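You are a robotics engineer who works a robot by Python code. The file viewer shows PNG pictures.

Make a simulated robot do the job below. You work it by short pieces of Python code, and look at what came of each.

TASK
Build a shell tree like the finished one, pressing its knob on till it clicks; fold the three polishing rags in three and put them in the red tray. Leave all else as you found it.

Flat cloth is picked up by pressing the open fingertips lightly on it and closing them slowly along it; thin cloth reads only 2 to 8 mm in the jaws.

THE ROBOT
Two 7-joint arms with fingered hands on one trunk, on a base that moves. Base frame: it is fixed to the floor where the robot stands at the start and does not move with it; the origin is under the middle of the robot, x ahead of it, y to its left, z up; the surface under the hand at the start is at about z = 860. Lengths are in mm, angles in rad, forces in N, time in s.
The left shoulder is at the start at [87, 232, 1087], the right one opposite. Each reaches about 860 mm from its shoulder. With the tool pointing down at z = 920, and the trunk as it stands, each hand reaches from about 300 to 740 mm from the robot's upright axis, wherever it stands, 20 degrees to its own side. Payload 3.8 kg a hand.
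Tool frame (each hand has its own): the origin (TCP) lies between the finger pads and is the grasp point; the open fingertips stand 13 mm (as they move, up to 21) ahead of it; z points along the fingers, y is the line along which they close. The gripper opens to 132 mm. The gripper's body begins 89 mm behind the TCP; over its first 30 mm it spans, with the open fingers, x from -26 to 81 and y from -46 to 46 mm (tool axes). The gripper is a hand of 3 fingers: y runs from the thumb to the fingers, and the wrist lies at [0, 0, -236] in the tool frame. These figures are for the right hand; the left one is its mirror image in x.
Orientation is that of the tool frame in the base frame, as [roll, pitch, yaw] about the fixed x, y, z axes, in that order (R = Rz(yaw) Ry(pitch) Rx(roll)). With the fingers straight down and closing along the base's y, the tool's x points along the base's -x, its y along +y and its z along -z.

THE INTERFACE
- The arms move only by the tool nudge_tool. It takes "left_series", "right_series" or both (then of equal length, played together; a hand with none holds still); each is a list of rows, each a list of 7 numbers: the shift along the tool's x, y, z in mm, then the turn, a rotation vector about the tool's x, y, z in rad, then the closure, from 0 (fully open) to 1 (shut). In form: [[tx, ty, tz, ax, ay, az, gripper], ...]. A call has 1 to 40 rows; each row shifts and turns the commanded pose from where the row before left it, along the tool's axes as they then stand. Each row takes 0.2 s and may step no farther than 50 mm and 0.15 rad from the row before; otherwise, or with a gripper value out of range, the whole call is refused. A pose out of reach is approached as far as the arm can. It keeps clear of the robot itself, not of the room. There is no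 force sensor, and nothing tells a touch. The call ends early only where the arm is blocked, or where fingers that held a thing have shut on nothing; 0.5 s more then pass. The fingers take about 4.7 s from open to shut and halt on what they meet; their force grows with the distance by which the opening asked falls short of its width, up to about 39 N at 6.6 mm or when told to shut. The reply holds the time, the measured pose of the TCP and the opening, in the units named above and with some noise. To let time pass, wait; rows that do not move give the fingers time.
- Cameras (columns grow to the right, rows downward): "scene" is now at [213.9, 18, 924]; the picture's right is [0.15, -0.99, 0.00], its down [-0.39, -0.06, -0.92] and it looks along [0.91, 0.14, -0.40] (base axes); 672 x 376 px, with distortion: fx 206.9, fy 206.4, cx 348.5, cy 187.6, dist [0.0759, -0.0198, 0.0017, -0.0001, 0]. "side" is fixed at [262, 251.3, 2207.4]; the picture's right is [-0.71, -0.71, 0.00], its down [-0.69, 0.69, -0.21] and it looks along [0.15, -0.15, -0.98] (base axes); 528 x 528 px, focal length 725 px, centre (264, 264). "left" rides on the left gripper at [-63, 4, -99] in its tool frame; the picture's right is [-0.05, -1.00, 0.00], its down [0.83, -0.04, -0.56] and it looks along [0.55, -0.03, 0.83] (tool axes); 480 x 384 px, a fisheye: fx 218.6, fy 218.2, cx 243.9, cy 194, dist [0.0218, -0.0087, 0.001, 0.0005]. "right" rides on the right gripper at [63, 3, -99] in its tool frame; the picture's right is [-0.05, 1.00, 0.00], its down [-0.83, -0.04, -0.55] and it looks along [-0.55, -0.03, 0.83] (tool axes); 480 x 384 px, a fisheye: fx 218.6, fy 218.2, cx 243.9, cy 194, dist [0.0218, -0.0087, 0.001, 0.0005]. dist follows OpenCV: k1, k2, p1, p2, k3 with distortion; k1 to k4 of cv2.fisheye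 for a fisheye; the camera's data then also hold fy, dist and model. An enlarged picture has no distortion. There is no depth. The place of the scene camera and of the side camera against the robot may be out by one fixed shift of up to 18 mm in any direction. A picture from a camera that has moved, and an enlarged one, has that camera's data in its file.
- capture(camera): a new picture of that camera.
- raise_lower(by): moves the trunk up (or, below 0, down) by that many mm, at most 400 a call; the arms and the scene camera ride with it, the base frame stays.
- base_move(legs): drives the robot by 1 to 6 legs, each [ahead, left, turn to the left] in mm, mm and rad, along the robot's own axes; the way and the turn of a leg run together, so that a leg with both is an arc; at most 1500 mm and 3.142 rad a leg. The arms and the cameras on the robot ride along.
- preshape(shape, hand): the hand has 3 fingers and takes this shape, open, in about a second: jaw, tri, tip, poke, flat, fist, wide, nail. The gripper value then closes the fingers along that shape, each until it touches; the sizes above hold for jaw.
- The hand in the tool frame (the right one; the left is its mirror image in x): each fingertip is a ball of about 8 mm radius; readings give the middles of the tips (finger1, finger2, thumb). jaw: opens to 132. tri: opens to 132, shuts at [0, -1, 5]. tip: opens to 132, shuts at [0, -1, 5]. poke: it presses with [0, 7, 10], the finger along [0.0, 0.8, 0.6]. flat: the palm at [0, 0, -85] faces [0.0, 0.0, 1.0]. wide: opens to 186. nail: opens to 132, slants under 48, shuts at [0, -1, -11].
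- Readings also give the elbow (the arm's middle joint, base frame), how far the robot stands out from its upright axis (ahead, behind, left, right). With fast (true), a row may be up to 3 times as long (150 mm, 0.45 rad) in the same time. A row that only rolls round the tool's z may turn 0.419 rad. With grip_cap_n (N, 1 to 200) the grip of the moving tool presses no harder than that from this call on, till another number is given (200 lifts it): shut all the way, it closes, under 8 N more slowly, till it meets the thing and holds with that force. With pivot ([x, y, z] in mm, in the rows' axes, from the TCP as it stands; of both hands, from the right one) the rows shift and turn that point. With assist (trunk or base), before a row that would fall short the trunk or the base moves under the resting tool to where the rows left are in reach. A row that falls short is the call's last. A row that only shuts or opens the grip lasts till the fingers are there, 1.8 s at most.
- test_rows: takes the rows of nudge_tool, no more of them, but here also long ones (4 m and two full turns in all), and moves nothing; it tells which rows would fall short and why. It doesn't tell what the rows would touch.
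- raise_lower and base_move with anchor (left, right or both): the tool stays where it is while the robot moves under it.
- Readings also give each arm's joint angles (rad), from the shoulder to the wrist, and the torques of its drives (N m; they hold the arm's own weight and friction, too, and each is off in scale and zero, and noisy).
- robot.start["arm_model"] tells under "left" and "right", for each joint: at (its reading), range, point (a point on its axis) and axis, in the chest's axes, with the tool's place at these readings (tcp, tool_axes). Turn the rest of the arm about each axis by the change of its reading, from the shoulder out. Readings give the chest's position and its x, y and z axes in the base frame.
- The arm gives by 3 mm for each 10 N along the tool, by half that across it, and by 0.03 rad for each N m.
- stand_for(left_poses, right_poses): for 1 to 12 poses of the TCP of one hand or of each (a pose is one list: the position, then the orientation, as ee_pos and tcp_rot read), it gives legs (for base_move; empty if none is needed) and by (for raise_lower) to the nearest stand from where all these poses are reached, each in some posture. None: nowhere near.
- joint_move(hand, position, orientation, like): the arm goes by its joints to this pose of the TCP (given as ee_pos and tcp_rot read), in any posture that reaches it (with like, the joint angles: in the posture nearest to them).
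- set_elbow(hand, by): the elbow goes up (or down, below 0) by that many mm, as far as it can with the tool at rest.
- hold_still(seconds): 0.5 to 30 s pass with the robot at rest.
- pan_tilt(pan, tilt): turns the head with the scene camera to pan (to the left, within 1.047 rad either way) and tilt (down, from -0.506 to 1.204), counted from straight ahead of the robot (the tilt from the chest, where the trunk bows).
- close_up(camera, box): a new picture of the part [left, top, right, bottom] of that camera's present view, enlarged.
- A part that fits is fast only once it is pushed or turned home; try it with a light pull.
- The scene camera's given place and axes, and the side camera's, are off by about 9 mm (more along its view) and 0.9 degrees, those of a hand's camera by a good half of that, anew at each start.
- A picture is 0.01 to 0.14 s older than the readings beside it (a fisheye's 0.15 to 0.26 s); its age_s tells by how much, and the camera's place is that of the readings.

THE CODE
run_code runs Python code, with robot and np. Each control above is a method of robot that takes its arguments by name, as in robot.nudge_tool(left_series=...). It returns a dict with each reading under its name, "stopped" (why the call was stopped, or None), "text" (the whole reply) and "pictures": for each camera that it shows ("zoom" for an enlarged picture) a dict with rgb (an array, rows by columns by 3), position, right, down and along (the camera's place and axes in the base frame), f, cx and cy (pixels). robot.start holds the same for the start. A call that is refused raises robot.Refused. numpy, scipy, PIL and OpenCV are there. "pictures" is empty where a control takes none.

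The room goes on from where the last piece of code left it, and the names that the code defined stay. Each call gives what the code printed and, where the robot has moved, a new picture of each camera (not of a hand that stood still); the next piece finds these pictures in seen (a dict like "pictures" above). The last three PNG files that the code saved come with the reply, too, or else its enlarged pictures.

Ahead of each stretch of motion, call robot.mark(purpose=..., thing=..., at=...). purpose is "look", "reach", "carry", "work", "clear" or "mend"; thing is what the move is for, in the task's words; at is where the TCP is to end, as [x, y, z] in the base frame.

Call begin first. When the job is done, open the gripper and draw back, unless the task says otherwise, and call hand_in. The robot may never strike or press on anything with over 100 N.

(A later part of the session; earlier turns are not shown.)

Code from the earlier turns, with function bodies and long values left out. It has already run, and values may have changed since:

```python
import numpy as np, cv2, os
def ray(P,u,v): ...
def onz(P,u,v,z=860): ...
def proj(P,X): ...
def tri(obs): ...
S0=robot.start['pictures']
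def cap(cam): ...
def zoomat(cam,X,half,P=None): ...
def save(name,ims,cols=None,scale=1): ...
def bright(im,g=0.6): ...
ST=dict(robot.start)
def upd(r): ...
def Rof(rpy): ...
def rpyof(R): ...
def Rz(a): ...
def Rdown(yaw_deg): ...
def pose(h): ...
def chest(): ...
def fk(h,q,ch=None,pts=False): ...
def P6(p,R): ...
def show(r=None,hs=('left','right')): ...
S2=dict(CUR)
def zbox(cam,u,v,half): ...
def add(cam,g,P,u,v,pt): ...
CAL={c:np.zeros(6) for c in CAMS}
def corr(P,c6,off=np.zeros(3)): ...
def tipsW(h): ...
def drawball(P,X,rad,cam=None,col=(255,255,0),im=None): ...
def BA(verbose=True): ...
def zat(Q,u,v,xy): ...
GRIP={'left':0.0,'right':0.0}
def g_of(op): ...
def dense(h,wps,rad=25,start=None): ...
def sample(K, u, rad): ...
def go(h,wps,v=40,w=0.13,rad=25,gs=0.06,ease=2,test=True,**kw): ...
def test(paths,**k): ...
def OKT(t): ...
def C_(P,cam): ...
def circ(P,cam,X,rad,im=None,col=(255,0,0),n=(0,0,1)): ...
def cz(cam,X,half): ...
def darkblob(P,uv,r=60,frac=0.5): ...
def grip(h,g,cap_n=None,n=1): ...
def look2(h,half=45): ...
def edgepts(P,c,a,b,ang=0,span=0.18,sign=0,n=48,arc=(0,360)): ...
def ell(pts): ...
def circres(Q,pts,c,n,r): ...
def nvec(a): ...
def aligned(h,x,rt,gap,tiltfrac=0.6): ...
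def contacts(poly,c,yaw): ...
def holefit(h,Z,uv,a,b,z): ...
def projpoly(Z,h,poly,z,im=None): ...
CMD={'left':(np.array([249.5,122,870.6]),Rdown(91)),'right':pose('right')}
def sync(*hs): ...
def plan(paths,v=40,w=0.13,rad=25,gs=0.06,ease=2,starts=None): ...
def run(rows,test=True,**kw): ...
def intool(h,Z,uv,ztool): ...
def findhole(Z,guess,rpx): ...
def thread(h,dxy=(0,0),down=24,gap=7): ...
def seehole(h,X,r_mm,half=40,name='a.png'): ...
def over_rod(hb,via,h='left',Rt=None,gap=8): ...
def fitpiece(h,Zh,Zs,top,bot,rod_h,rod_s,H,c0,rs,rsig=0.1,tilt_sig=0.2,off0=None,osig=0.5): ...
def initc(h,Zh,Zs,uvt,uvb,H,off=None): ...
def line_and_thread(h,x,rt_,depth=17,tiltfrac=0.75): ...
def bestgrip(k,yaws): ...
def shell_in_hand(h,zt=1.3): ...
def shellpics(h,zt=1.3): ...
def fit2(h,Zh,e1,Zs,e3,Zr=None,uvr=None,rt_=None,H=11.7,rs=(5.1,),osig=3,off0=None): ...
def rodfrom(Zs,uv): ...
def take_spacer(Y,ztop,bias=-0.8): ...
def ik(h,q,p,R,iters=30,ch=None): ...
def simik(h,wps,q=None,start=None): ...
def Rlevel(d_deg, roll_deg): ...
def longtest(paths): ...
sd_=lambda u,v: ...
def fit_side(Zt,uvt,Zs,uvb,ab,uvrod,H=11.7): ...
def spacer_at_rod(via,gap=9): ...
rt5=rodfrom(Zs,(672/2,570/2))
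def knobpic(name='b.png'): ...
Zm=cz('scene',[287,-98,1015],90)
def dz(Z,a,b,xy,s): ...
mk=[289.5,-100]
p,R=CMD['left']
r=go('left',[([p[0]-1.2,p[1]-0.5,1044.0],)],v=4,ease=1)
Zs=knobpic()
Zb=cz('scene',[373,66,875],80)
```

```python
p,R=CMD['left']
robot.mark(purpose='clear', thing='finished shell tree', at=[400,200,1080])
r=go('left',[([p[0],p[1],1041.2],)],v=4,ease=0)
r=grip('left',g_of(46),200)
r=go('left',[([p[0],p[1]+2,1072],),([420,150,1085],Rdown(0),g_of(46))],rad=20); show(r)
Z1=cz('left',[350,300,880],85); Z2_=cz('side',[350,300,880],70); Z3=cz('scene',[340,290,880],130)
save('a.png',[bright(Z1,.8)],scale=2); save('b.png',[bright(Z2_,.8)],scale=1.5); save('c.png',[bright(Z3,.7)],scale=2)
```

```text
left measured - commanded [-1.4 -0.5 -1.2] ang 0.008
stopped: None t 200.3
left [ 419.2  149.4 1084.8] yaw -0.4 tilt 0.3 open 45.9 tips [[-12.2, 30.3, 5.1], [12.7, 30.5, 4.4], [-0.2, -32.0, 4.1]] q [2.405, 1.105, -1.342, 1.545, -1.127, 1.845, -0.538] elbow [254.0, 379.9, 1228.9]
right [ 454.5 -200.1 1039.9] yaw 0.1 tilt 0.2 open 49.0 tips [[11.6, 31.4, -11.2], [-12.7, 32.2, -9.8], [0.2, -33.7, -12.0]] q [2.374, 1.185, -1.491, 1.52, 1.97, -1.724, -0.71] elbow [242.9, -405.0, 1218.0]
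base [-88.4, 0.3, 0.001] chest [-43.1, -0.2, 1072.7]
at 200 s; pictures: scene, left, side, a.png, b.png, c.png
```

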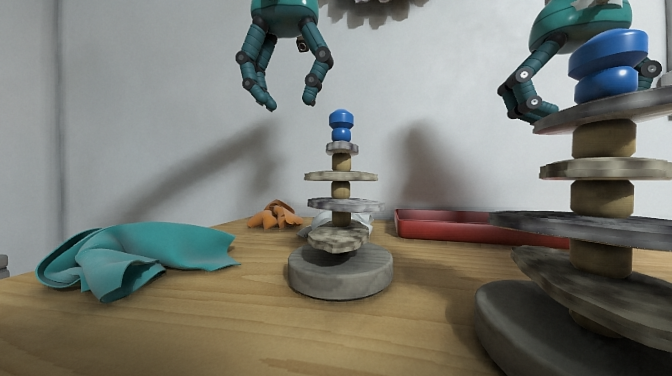

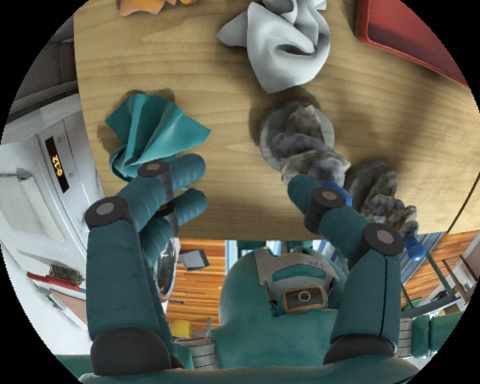

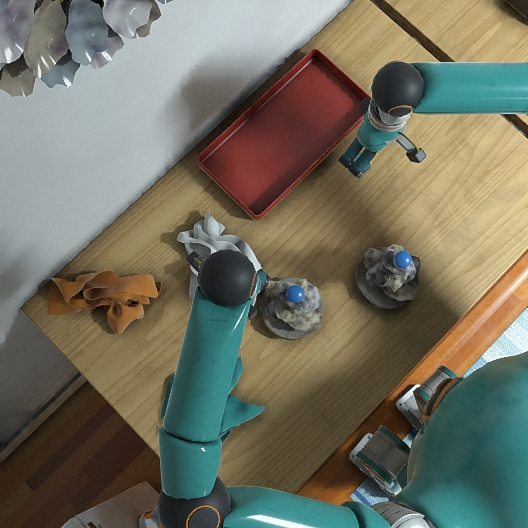

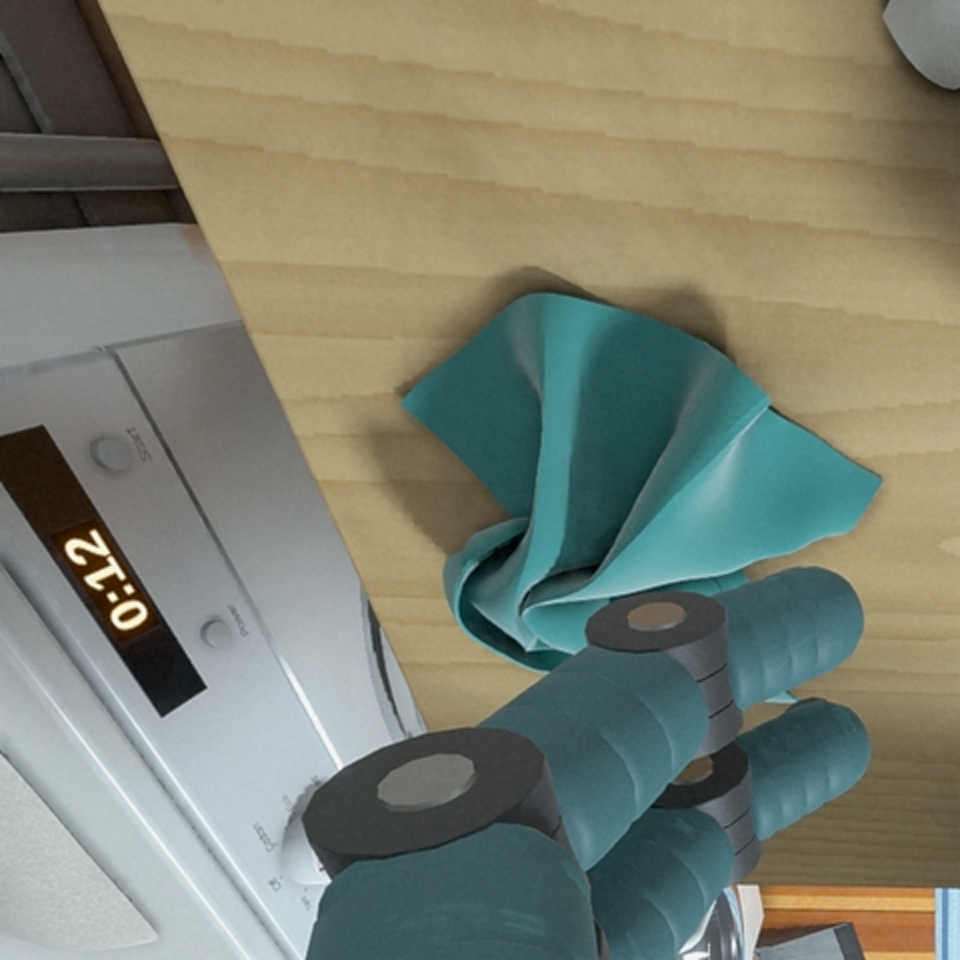

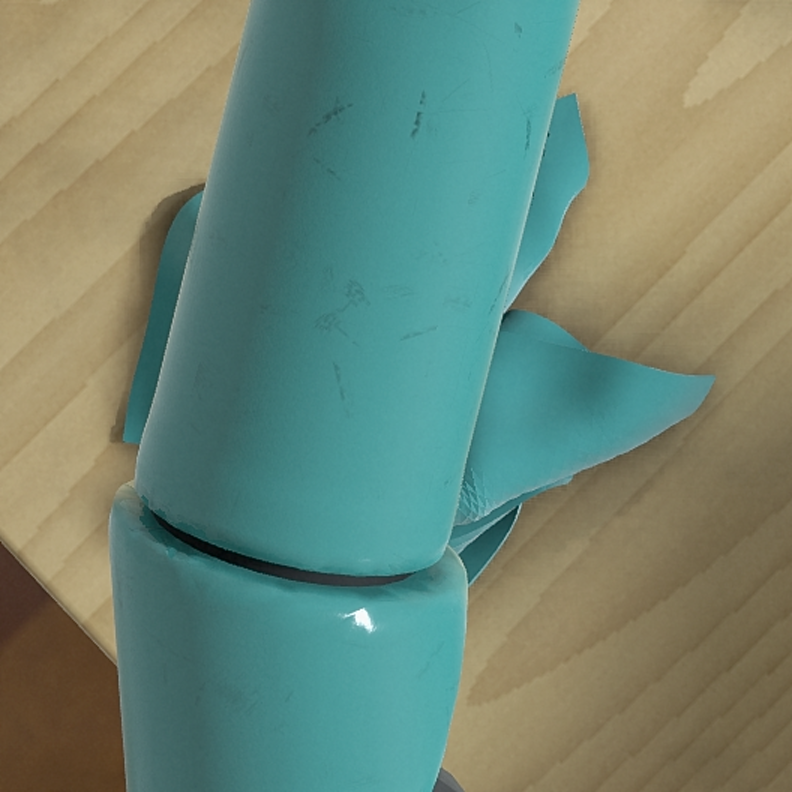

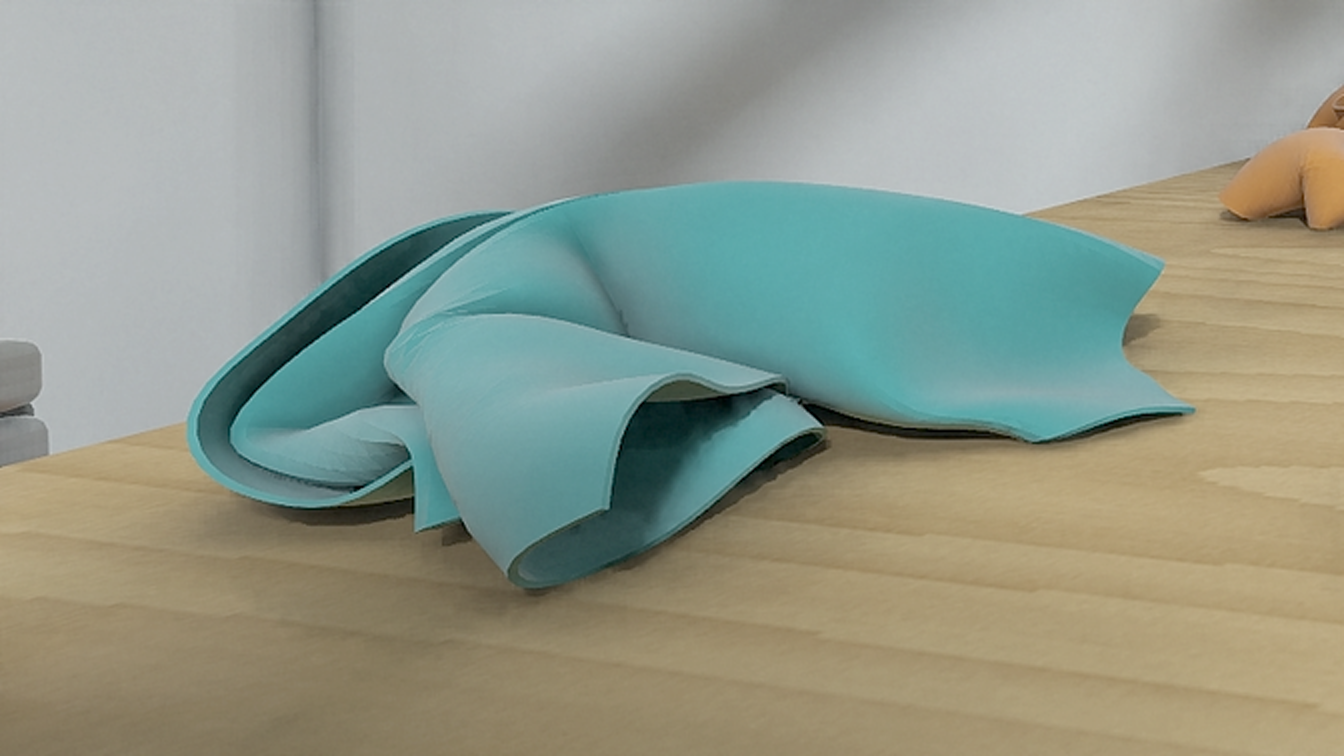

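```python
PL=cap('left'); QL=C_(PL,'left')
for n,(u,v) in dict(dust=(193,258),dust2=(207,262),yellow=(182,328),rug=(240,260)).items(): print(n,onz(QL,u,v,0))
Zf=zbox('left',190,290,90); save('a.png',[bright(Zf,.9)],scale=2)
Q1=C_(Z1,'left'); Q2=C_(Z2_,'side'); Q3=C_(Z3,'scene')
print('c1',tri([(Q1,402/2,402/2),(Q2,123/1.5,441/1.5)]), onz(Q2,123/1.5,441/1.5,866))
print('c2',tri([(Q1,882/2,477/2),(Q2,576/1.5,94/1.5),(Q3,1195/2,410/2)]))
print('c3',tri([(Q2,714/1.5,377/1.5),(Q3,608/2,512/2)]),tri([(Q2,714/1.5,377/1.5),(Q3,785/2,383/2)]))
ps=S2['side']; im=ps['rgb'][330:470,140:290]; save('b.png',[bright(im,.8)],scale=6)
```

```text
dust [-1005.3   524.3     0. ]
dust2 [-1050.9   405.      0. ]
yellow [-2787.8   940.8     0. ]
rug [-1005.1   117.8     0. ]
c1 (array([404.6, 372.9, 869.2]), [2.2, 2.2]) [403.  372.1 866. ]
c2 (array([381.3, 194.8, 862.6]), [2.3, 2.4, 0.4])
c3 (array([284.1, 225.2, 881.7]), [0.1, 0.1]) (array([292.4, 218.8, 896.9]), [11.0, 11.0])
at 200 s; pictures: a.png, b.png
```

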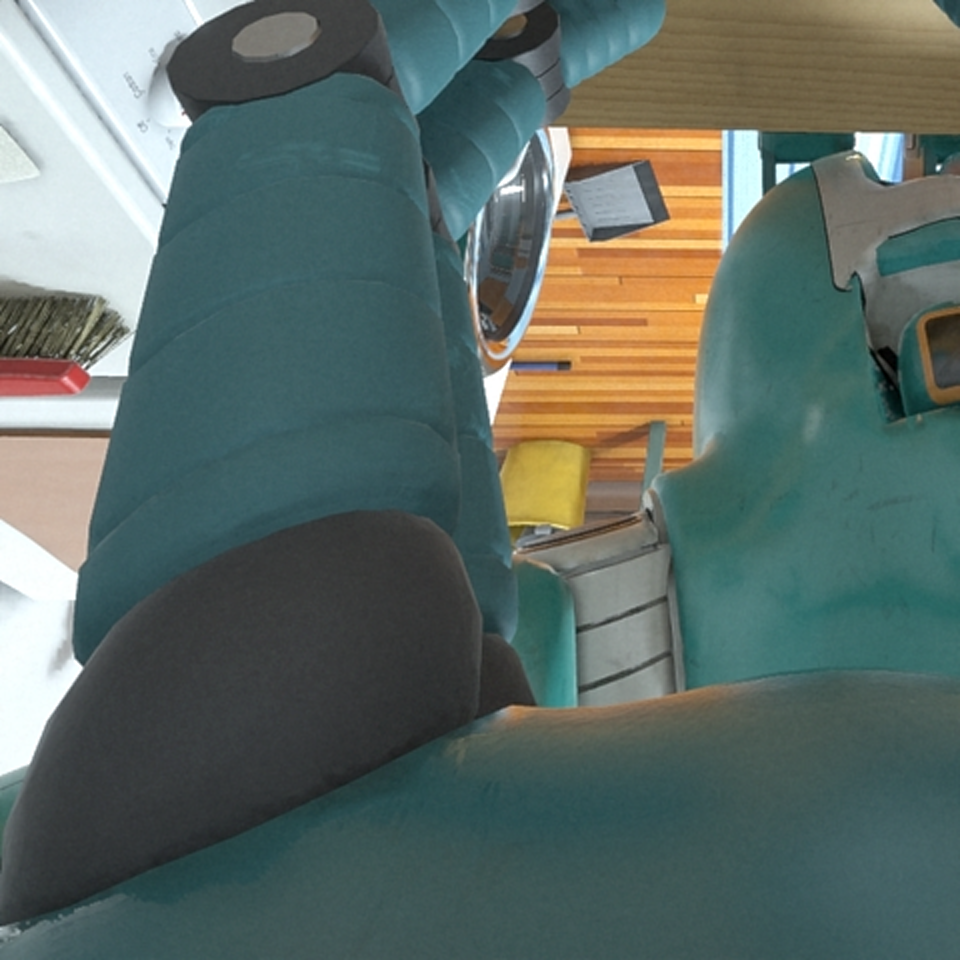

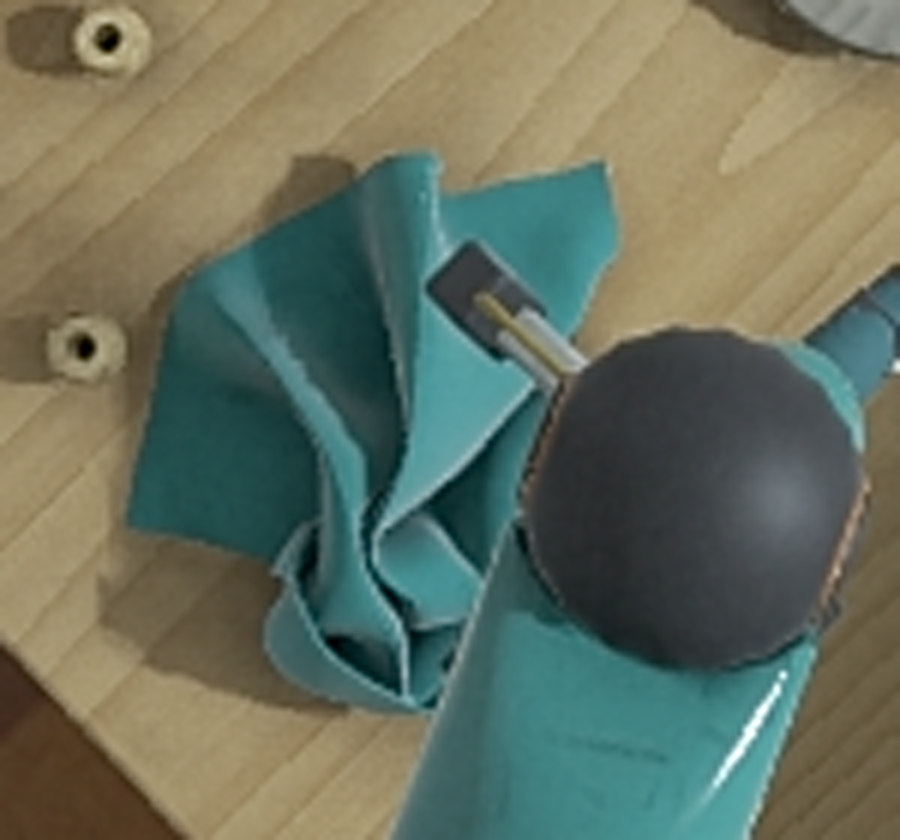

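```python
L0=C_(S0['left'],'left'); L2=C_(S2['left'],'left')
print('display',tri([(L0,61,148),(L2,51,117),(QL,57,158)]))
print('door centre',tri([(L0,172,276),(L2,170,260),(QL,165,262)]))
Qf=C_(Zf,'left')
for u,v in [(570,130),(568,165),(510,375),(492,430)]: print('machine foot',onz(Qf,u/2,v/2,0))
for u,v in [(762,135),(762,200),(840,140)]: print('base',onz(Qf,u/2,v/2,100),onz(Qf,u/2,v/2,250))
Qt=C_(cap('side'),'side')
for u,v in [(150,481),(170,505),(95,510),(60,528)]: print('machine top',onz(Qt,u,v,850))
for u,v in [(352,455),(385,428),(398,400),(440,368)]: print('wheel',onz(Qt,u,v,200))
print(ST['stands out'])
Zw=zbox('side',120,440,88); Zw2=zbox('side',400,430,98); save('a.png',[bright(Zw),bright(Zw2)],scale=1.5)
```

```text
display (array([281.6, 685.7, 726. ]), [2.8, 2.2, 0.6])
door centre (array([-261.4,  474.6,  645.9]), [19.1, 6.7, 25.6])
machine foot [-775.6  605.     0. ]
machine foot [-901.3  626.3    0. ]
machine foot [-1954.3   957.7     0. ]
machine foot [-2357.8  1094.9     0. ]
base [-670.8  142.5  100. ] [-510.8  144.1  250. ]
base [-894.4  136.9  100. ] [-703.4  139.3  250. ]
base [-681.1  -32.8  100. ] [-519.6   -7.   250. ]
machine top [337.8 462.7 850. ]
machine top [282.8 465.5 850. ]
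machine top [370.6 565.5 850. ]
machine top [391.8 629.5 850. ]
wheel [ 44.1 140.2 200. ]
wheel [ 29.9  26.5 200. ]
wheel [ 55.5 -52.5 200. ]
wheel [  32.9 -196.9  200. ]
[590.0, 280.0, 450.0, 480.0]
at 200 s; pictures: a.png
```

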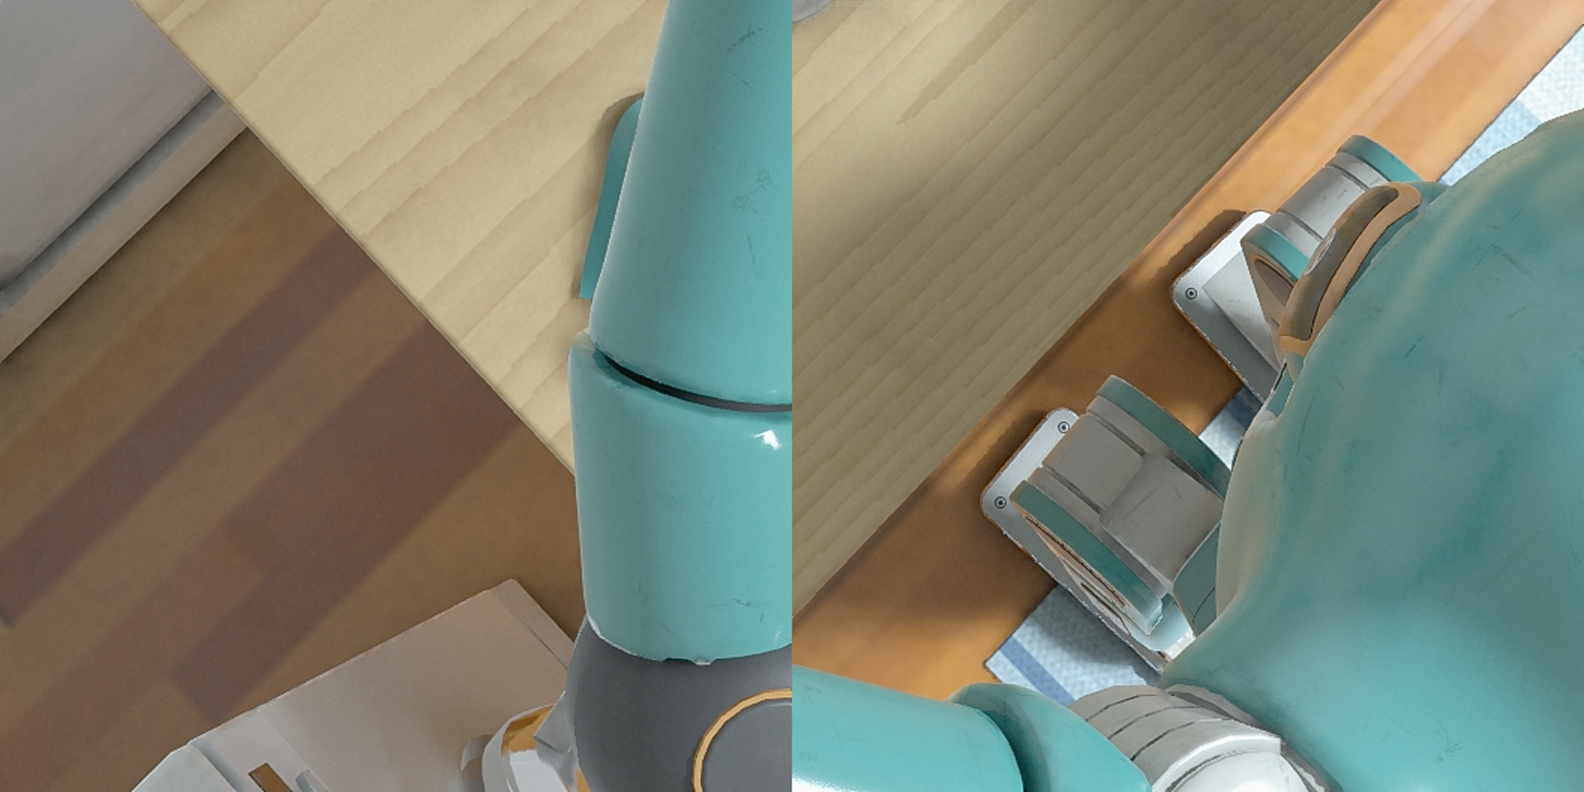

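```python
Qw=C_(Zw,'side')
for n,(u,v) in dict(corner=(512,580),edge=(575,645),door=(487,750),door2=(540,707),panel=(262,770),top=(135,790)).items():
    print(n,[onz(Qw,u/1.5,v/1.5,z).round(0).tolist() for z in (0,450,726,850)])
ims=[]
for P in (S0['left'],S2['left'],PL):
    im=P['rgb'][60:384,0:240].copy(); ims.append(bright(im,.9))
save('a.png',ims,scale=2.5)
save('b.png',[bright(S2['side']['rgb'][440:528,40:220],.6),bright(S0['side']['rgb'][440:528,40:220],.6)],1,scale=5)
```

```text
corner [[397.0, 608.0, 0.0], [368.0, 534.0, 450.0], [351.0, 488.0, 726.0], [343.0, 468.0, 850.0]]
edge [[338.0, 606.0, 0.0], [322.0, 533.0, 450.0], [312.0, 487.0, 726.0], [308.0, 467.0, 850.0]]
door [[331.0, 690.0, 0.0], [316.0, 599.0, 450.0], [307.0, 544.0, 726.0], [303.0, 519.0, 850.0]]
door2 [[327.0, 648.0, 0.0], [313.0, 566.0, 450.0], [304.0, 516.0, 726.0], [300.0, 493.0, 850.0]]
panel [[424.0, 800.0, 0.0], [390.0, 687.0, 450.0], [370.0, 618.0, 726.0], [360.0, 586.0, 850.0]]
top [[473.0, 866.0, 0.0], [429.0, 739.0, 450.0], [402.0, 661.0, 726.0], [390.0, 627.0, 850.0]]
at 200 s; pictures: a.png, b.png
```

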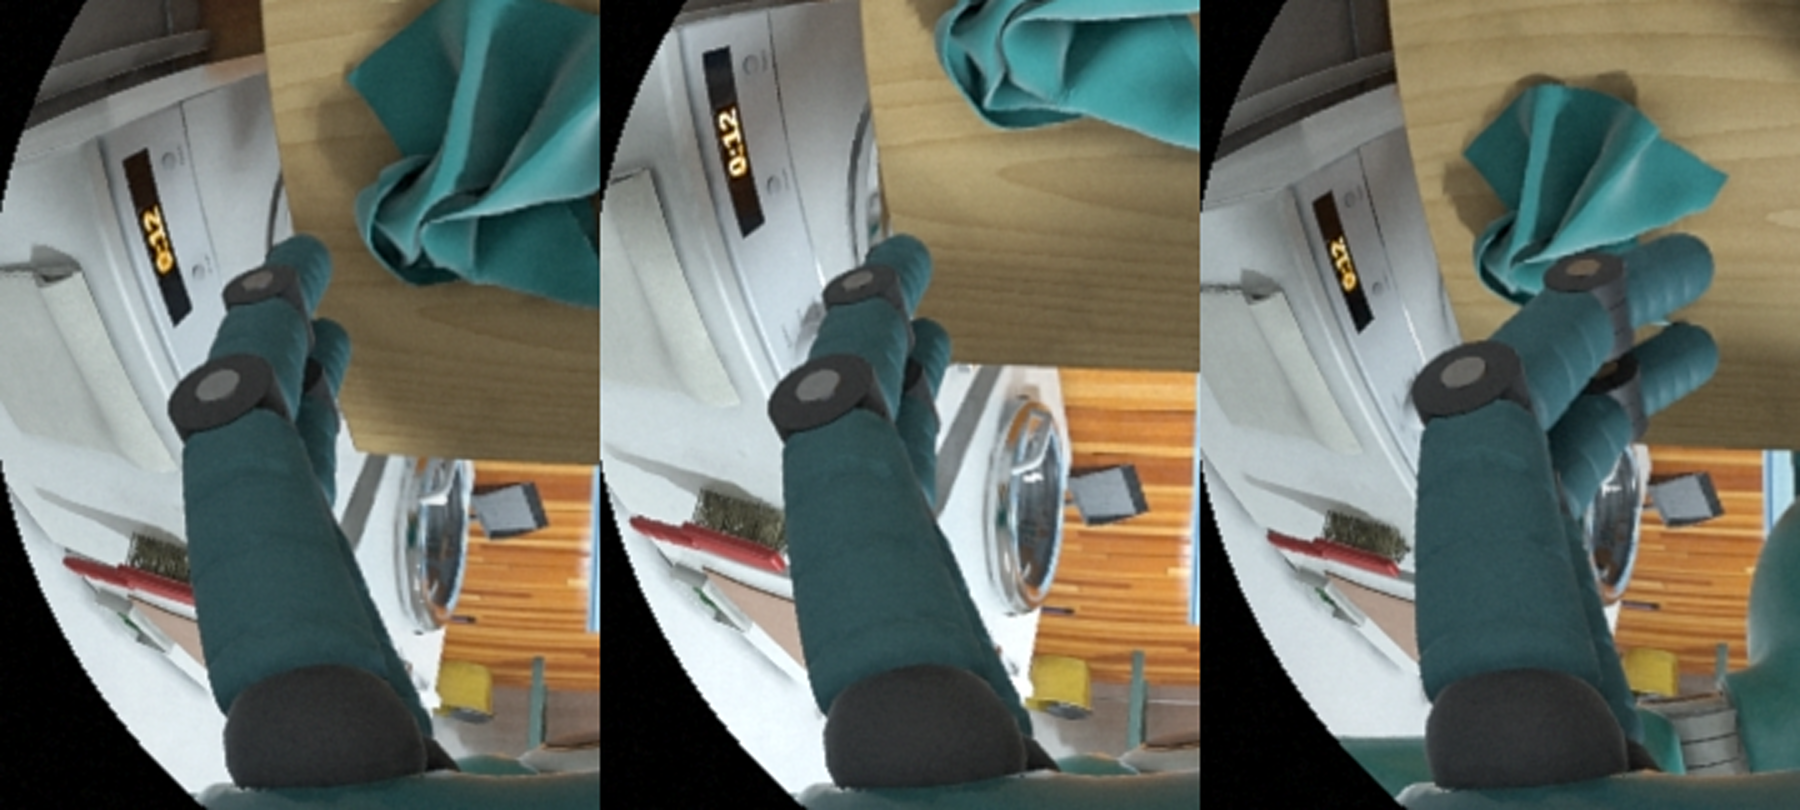

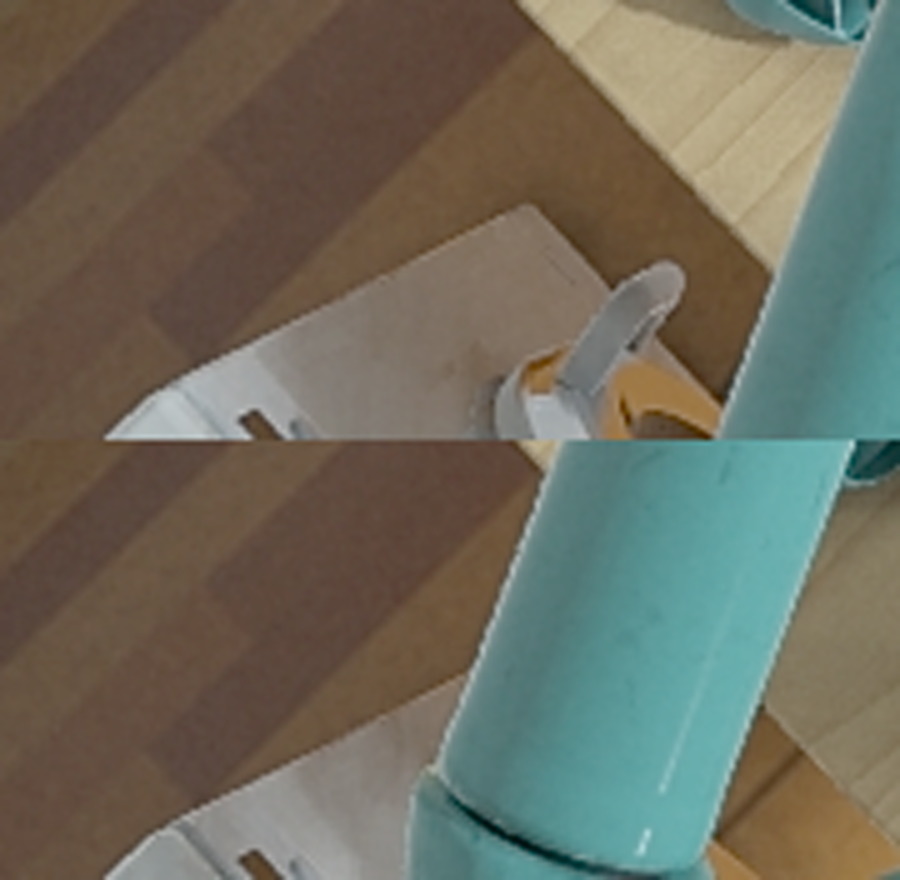

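```python
robot.mark(purpose='reach', thing='teal polishing rag, two corners', at=[385,350,875])
r=upd(robot.preshape(shape='jaw',hand='right')); GRIP['right']=0.0
r=go('right',[([470,-120,1110],Rdown(-45),g_of(90))],gs=0.045)
r=upd(robot.base_move(legs=[[-20,215,0]])); sync(); show(r)
Z1=cz('side',[350,290,880],80); save('a.png',[bright(Z1,.8)],scale=1.8)
```

```text
stopped: None t 206.4
left [ 398.8  359.8 1083.9] yaw -0.2 tilt 0.3 open 45.9 tips [[-12.2, 30.3, 5.1], [12.7, 30.5, 4.4], [-0.2, -32.0, 4.1]] q [2.405, 1.103, -1.344, 1.545, -1.129, 1.845, -0.538] elbow [233.1, 588.9, 1228.9]
right [ 449.4   91.  1109.1] yaw -44.8 tilt 0.1 open 89.8 tips [[11.4, 53.0, 5.8], [-12.3, 53.5, 4.6], [-0.3, -53.8, 4.5]] q [2.538, 0.913, -1.539, 1.197, 2.059, -1.826, 0.073] elbow [245.0, -108.0, 1258.0]
base [-106.1, 214.3, -0.001] chest [-63.3, 209.0, 1072.6]
at 206 s; pictures: scene, right, left, side, a.png
```

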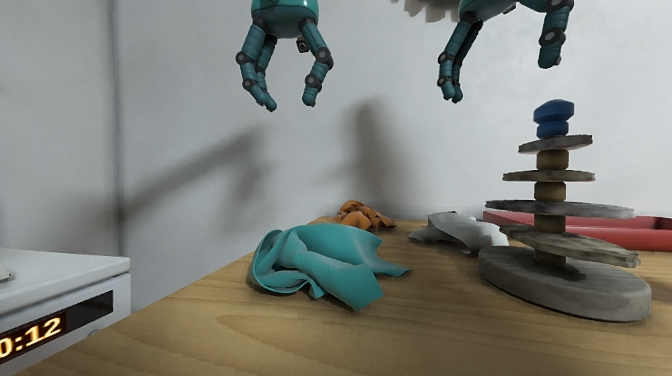

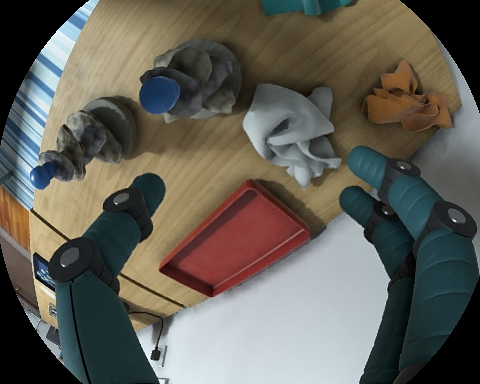

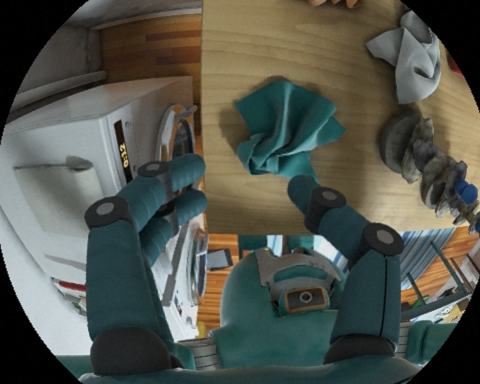

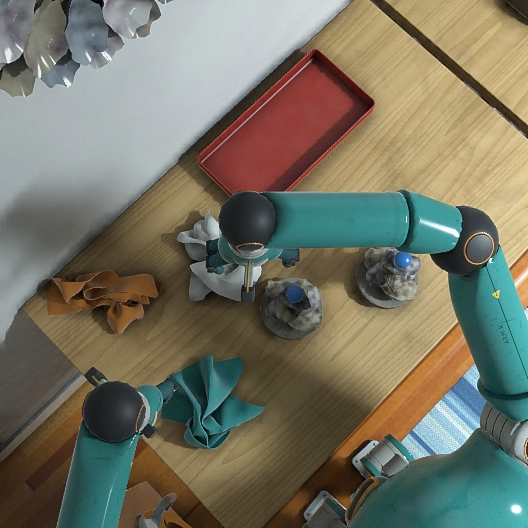

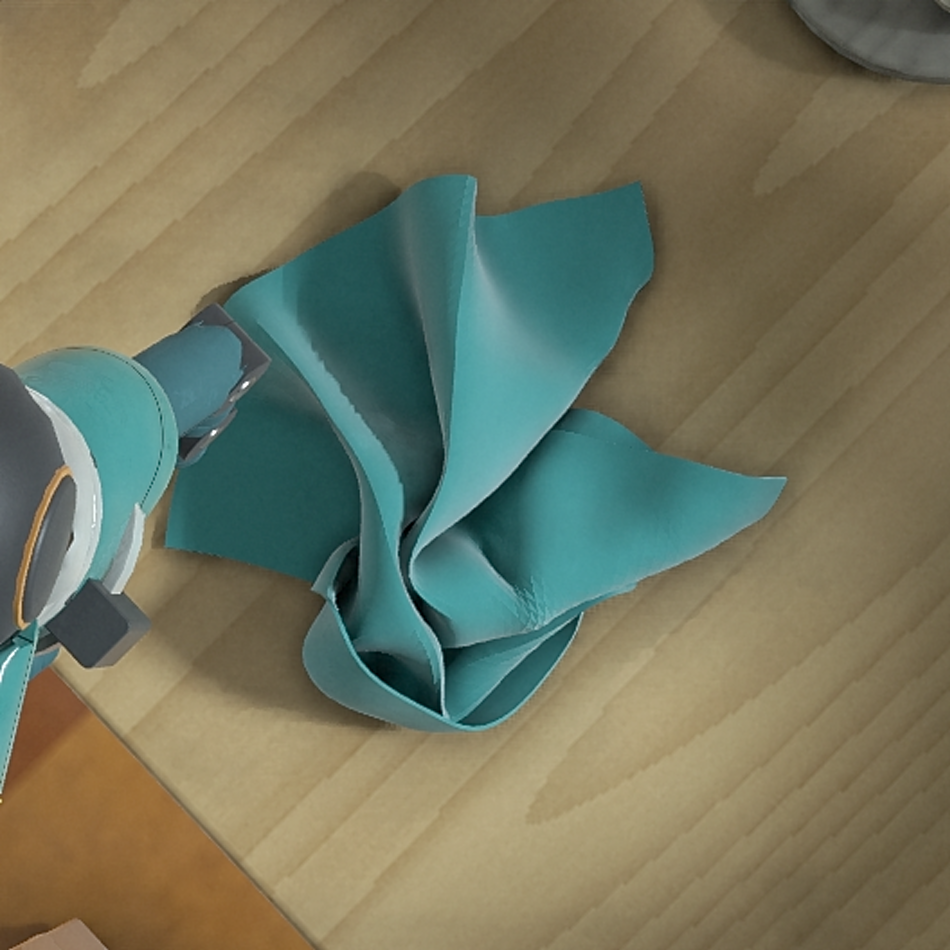

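```python
def planview(x0,x1,y0,y1,z=865,s=3.0,cam='side',Z=None,grid=20,g=0.8,off=np.zeros(3)):
    # X up, Y to the left
    if Z is None:
        P=cap(cam); Q=C_(P,cam); uv=np.array([proj(Q,[x,y,z]) for x in(x0,x1) for y in(y0,y1)]); c=(uv.max(0)+uv.min(0))/2; half=min(max((uv.max(0)-uv.min(0)).max()/2,44),min(P['rgb'].shape[:2])/2-1)
        Z=zbox(cam,c[0],c[1],half)
    Q=corr(Z,CAL[cam],off)
    xs=x1-(np.arange(int((x1-x0)*s))+.5)/s; ys=y1-(np.arange(int((y1-y0)*s))+.5)/s
    X,Y=np.meshgrid(xs,ys,indexing='ij'); W=np.stack([X,Y,np.full_like(X,z)],-1)-Q['position']
    cx,cy,cz_=W@Q['right'],W@Q['down'],W@Q['along']
    if Q.get('model')=='fisheye':
        r=np.hypot(cx,cy); t=np.arctan2(r,cz_); k=Q['dist']; td=t*(1+k[0]*t**2+k[1]*t**4+k[2]*t**6+k[3]*t**8); a,b=cx/r*td,cy/r*td
    else: a,b=cx/cz_,cy/cz_
    im=cv2.remap(bright(Z,g),(Q['cx']+Q['f']*a-.5).astype(np.float32),(Q['cy']+Q.get('fy',Q['f'])*b-.5).astype(np.float32),cv2.INTER_CUBIC)
    if grid:
        ov=im.copy()
        for x in range(int(np.ceil(x0/grid))*grid,int(x1)+1,grid):
            v=int((x1-x)*s); cv2.line(ov,(0,v),(im.shape[1],v),(255,255,255),1)
        for y in range(int(np.ceil(y0/grid))*grid,int(y1)+1,grid):
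            u=int((y1-y)*s); cv2.line(ov,(u,0),(u,im.shape[0]),(255,255,255),1)
        im=cv2.addWeighted(ov,.22,im,.78,0)
        for x in range(int(np.ceil(x0/(2*grid)))*2*grid,int(x1)+1,2*grid): cv2.putText(im,str(x),(2,int((x1-x)*s)+4),0,.45,(255,255,0),1,cv2.LINE_AA)
        for y in range(int(np.ceil(y0/(2*grid)))*2*grid,int(y1)+1,2*grid): cv2.putText(im,str(y),(int((y1-y)*s)-14,12),0,.45,(255,255,0),1,cv2.LINE_AA)
    return im
save('a.png',[planview(250,470,170,410,s=4.5)])
Zl=cz('left',[350,290,880],80); Zs=cz('scene',[350,290,880],100); Zr=cz('right',[400,250,880],60)
save('b.png',[bright(Zl,.8)],scale=2); save('c.png',[bright(Zs,.7)],scale=2)
```

```text
at 206 s; pictures: a.png, b.png, c.png
```

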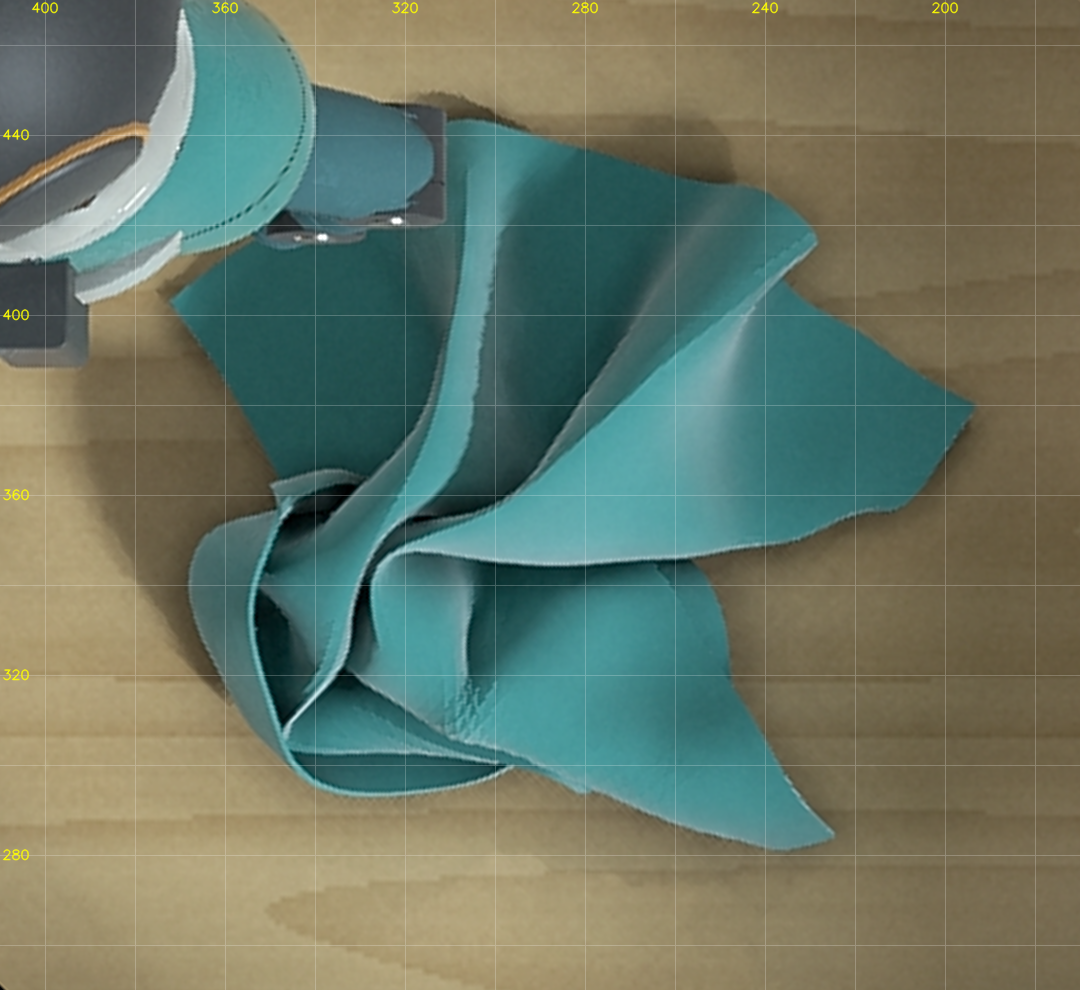

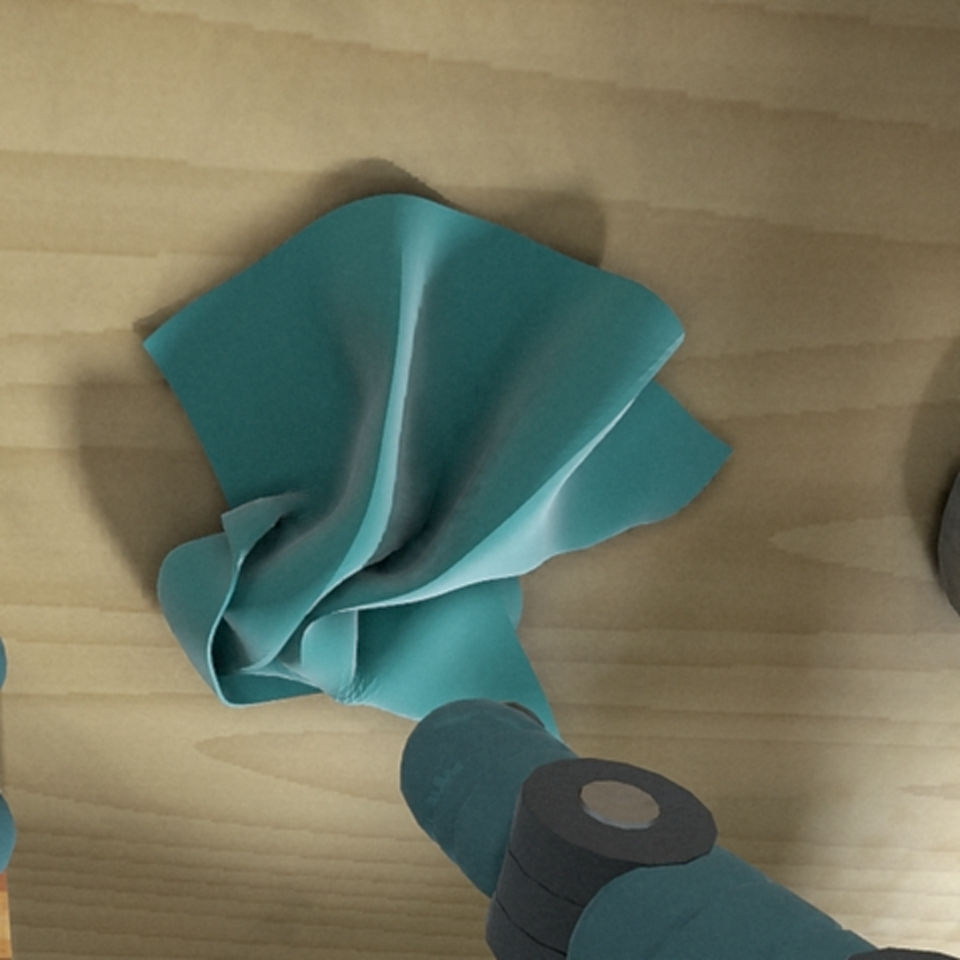

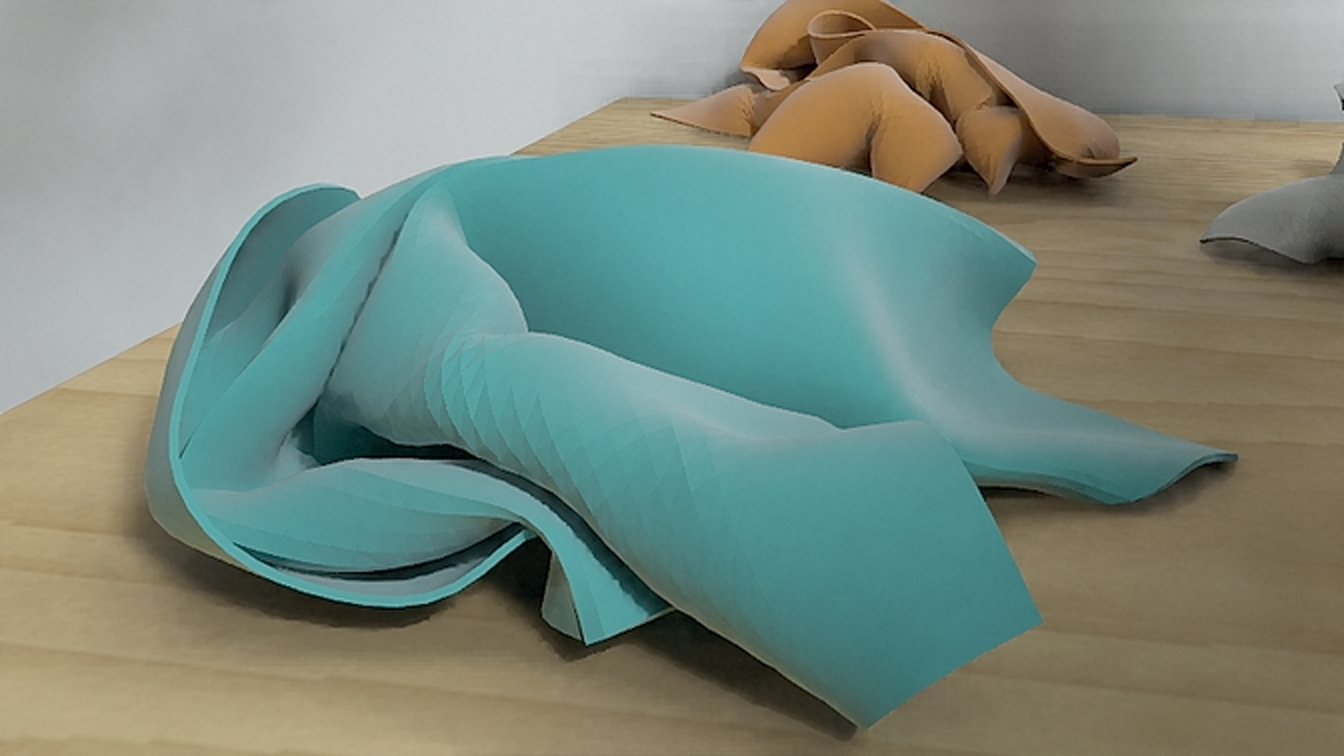

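```python
print('left cam c1,c2',onz(C_(Zl,'left'),143/2,345/2,865),onz(C_(Zl,'left'),733/2,452/2,866))
def uv_(a): return np.array([np.cos(np.radians(a)),np.sin(np.radians(a)),0])
c1=np.array([403,372,0.]); c2=np.array([379.5,193.5,0.])
gL=c1+21*uv_(-61)+24*uv_(-150); gR=c2+20*uv_(57)+21*uv_(147)
print(gL,gR)
paths={'left':[([395,350,1000],Rdown(60),g_of(38)),(gL+[0,0,925],Rdown(120),g_of(32))],
       'right':[([400,205,1075],Rdown(-90),g_of(55)),(gR+[0,0,925],Rdown(-123),g_of(30))]}
simik('left',paths['left']); simik('right',paths['right'])
r=run(plan(paths,v=35,w=0.14,rad=40,gs=0.045)); show(r)
def tipview(h,half=70,z=865,name=None,X=None):
    p,R=pose(h); X=np.array([p[0],p[1],z]) if X is None else X; Z=cz(h,X,half); im=bright(Z,.75); Q=C_(Z,h)
    for t in tipsW(h):
        uv=proj(Q,[t[0],t[1],z]); cv2.drawMarker(im,(int(uv[0]),int(uv[1])),(255,0,0),cv2.MARKER_CROSS,10,2)
    return Z,im
ZL_,a=tipview('left'); ZR_,b=tipview('right'); save('a.png',[a,b],scale=1.9)
```

```text
left cam c1,c2 [401.9 373.3 865. ] [379.7 195.5 866. ]
[392.4 341.6   0. ] [372.8 221.7   0. ]
   [2.33, 1.13, -1.46, 1.73, -1.18, 1.63, 0.58] err 0.000 elbow [ 235.8  601.7 1208.4]
   [2.29, 1.11, -1.61, 1.82, -1.25, 1.43, 1.67] err 0.000 elbow [ 244.   599.4 1193.3]
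   [2.59, 0.74, -1.59, 1.32, 2.15, -1.66, 1.12] err 0.000 elbow [ 250.3  -50.3 1268. ]
   [2.47, 0.71, -1.76, 1.64, 2.05, -1.29, 1.88] err 0.000 elbow [ 271.5  -51.  1230.7]
stopped: None t 210.3
left [391.9 340.9 924.5] yaw 119.8 tilt 0.1 open 32.6 tips [[-11.4, 22.8, 5.2], [11.9, 24.2, 4.5], [-0.5, -26.0, 3.5]] q [2.325, 1.11, -1.662, 1.819, -1.225, 1.4, 1.656] elbow [242.0, 597.0, 1202.1]
right [372.5 220.9 925. ] yaw -123.1 tilt 0.3 open 32.6 tips [[12.1, 23.3, 5.0], [-11.7, 23.1, 5.1], [-0.2, -23.1, 3.1]] q [2.506, 0.705, -1.803, 1.635, 2.089, -1.264, 1.864] elbow [267.9, -47.0, 1238.9]
base [-106.1, 214.5, -0.001] chest [-63.4, 208.8, 1072.9]
at 210 s; pictures: scene, right, left, side, a.png
```

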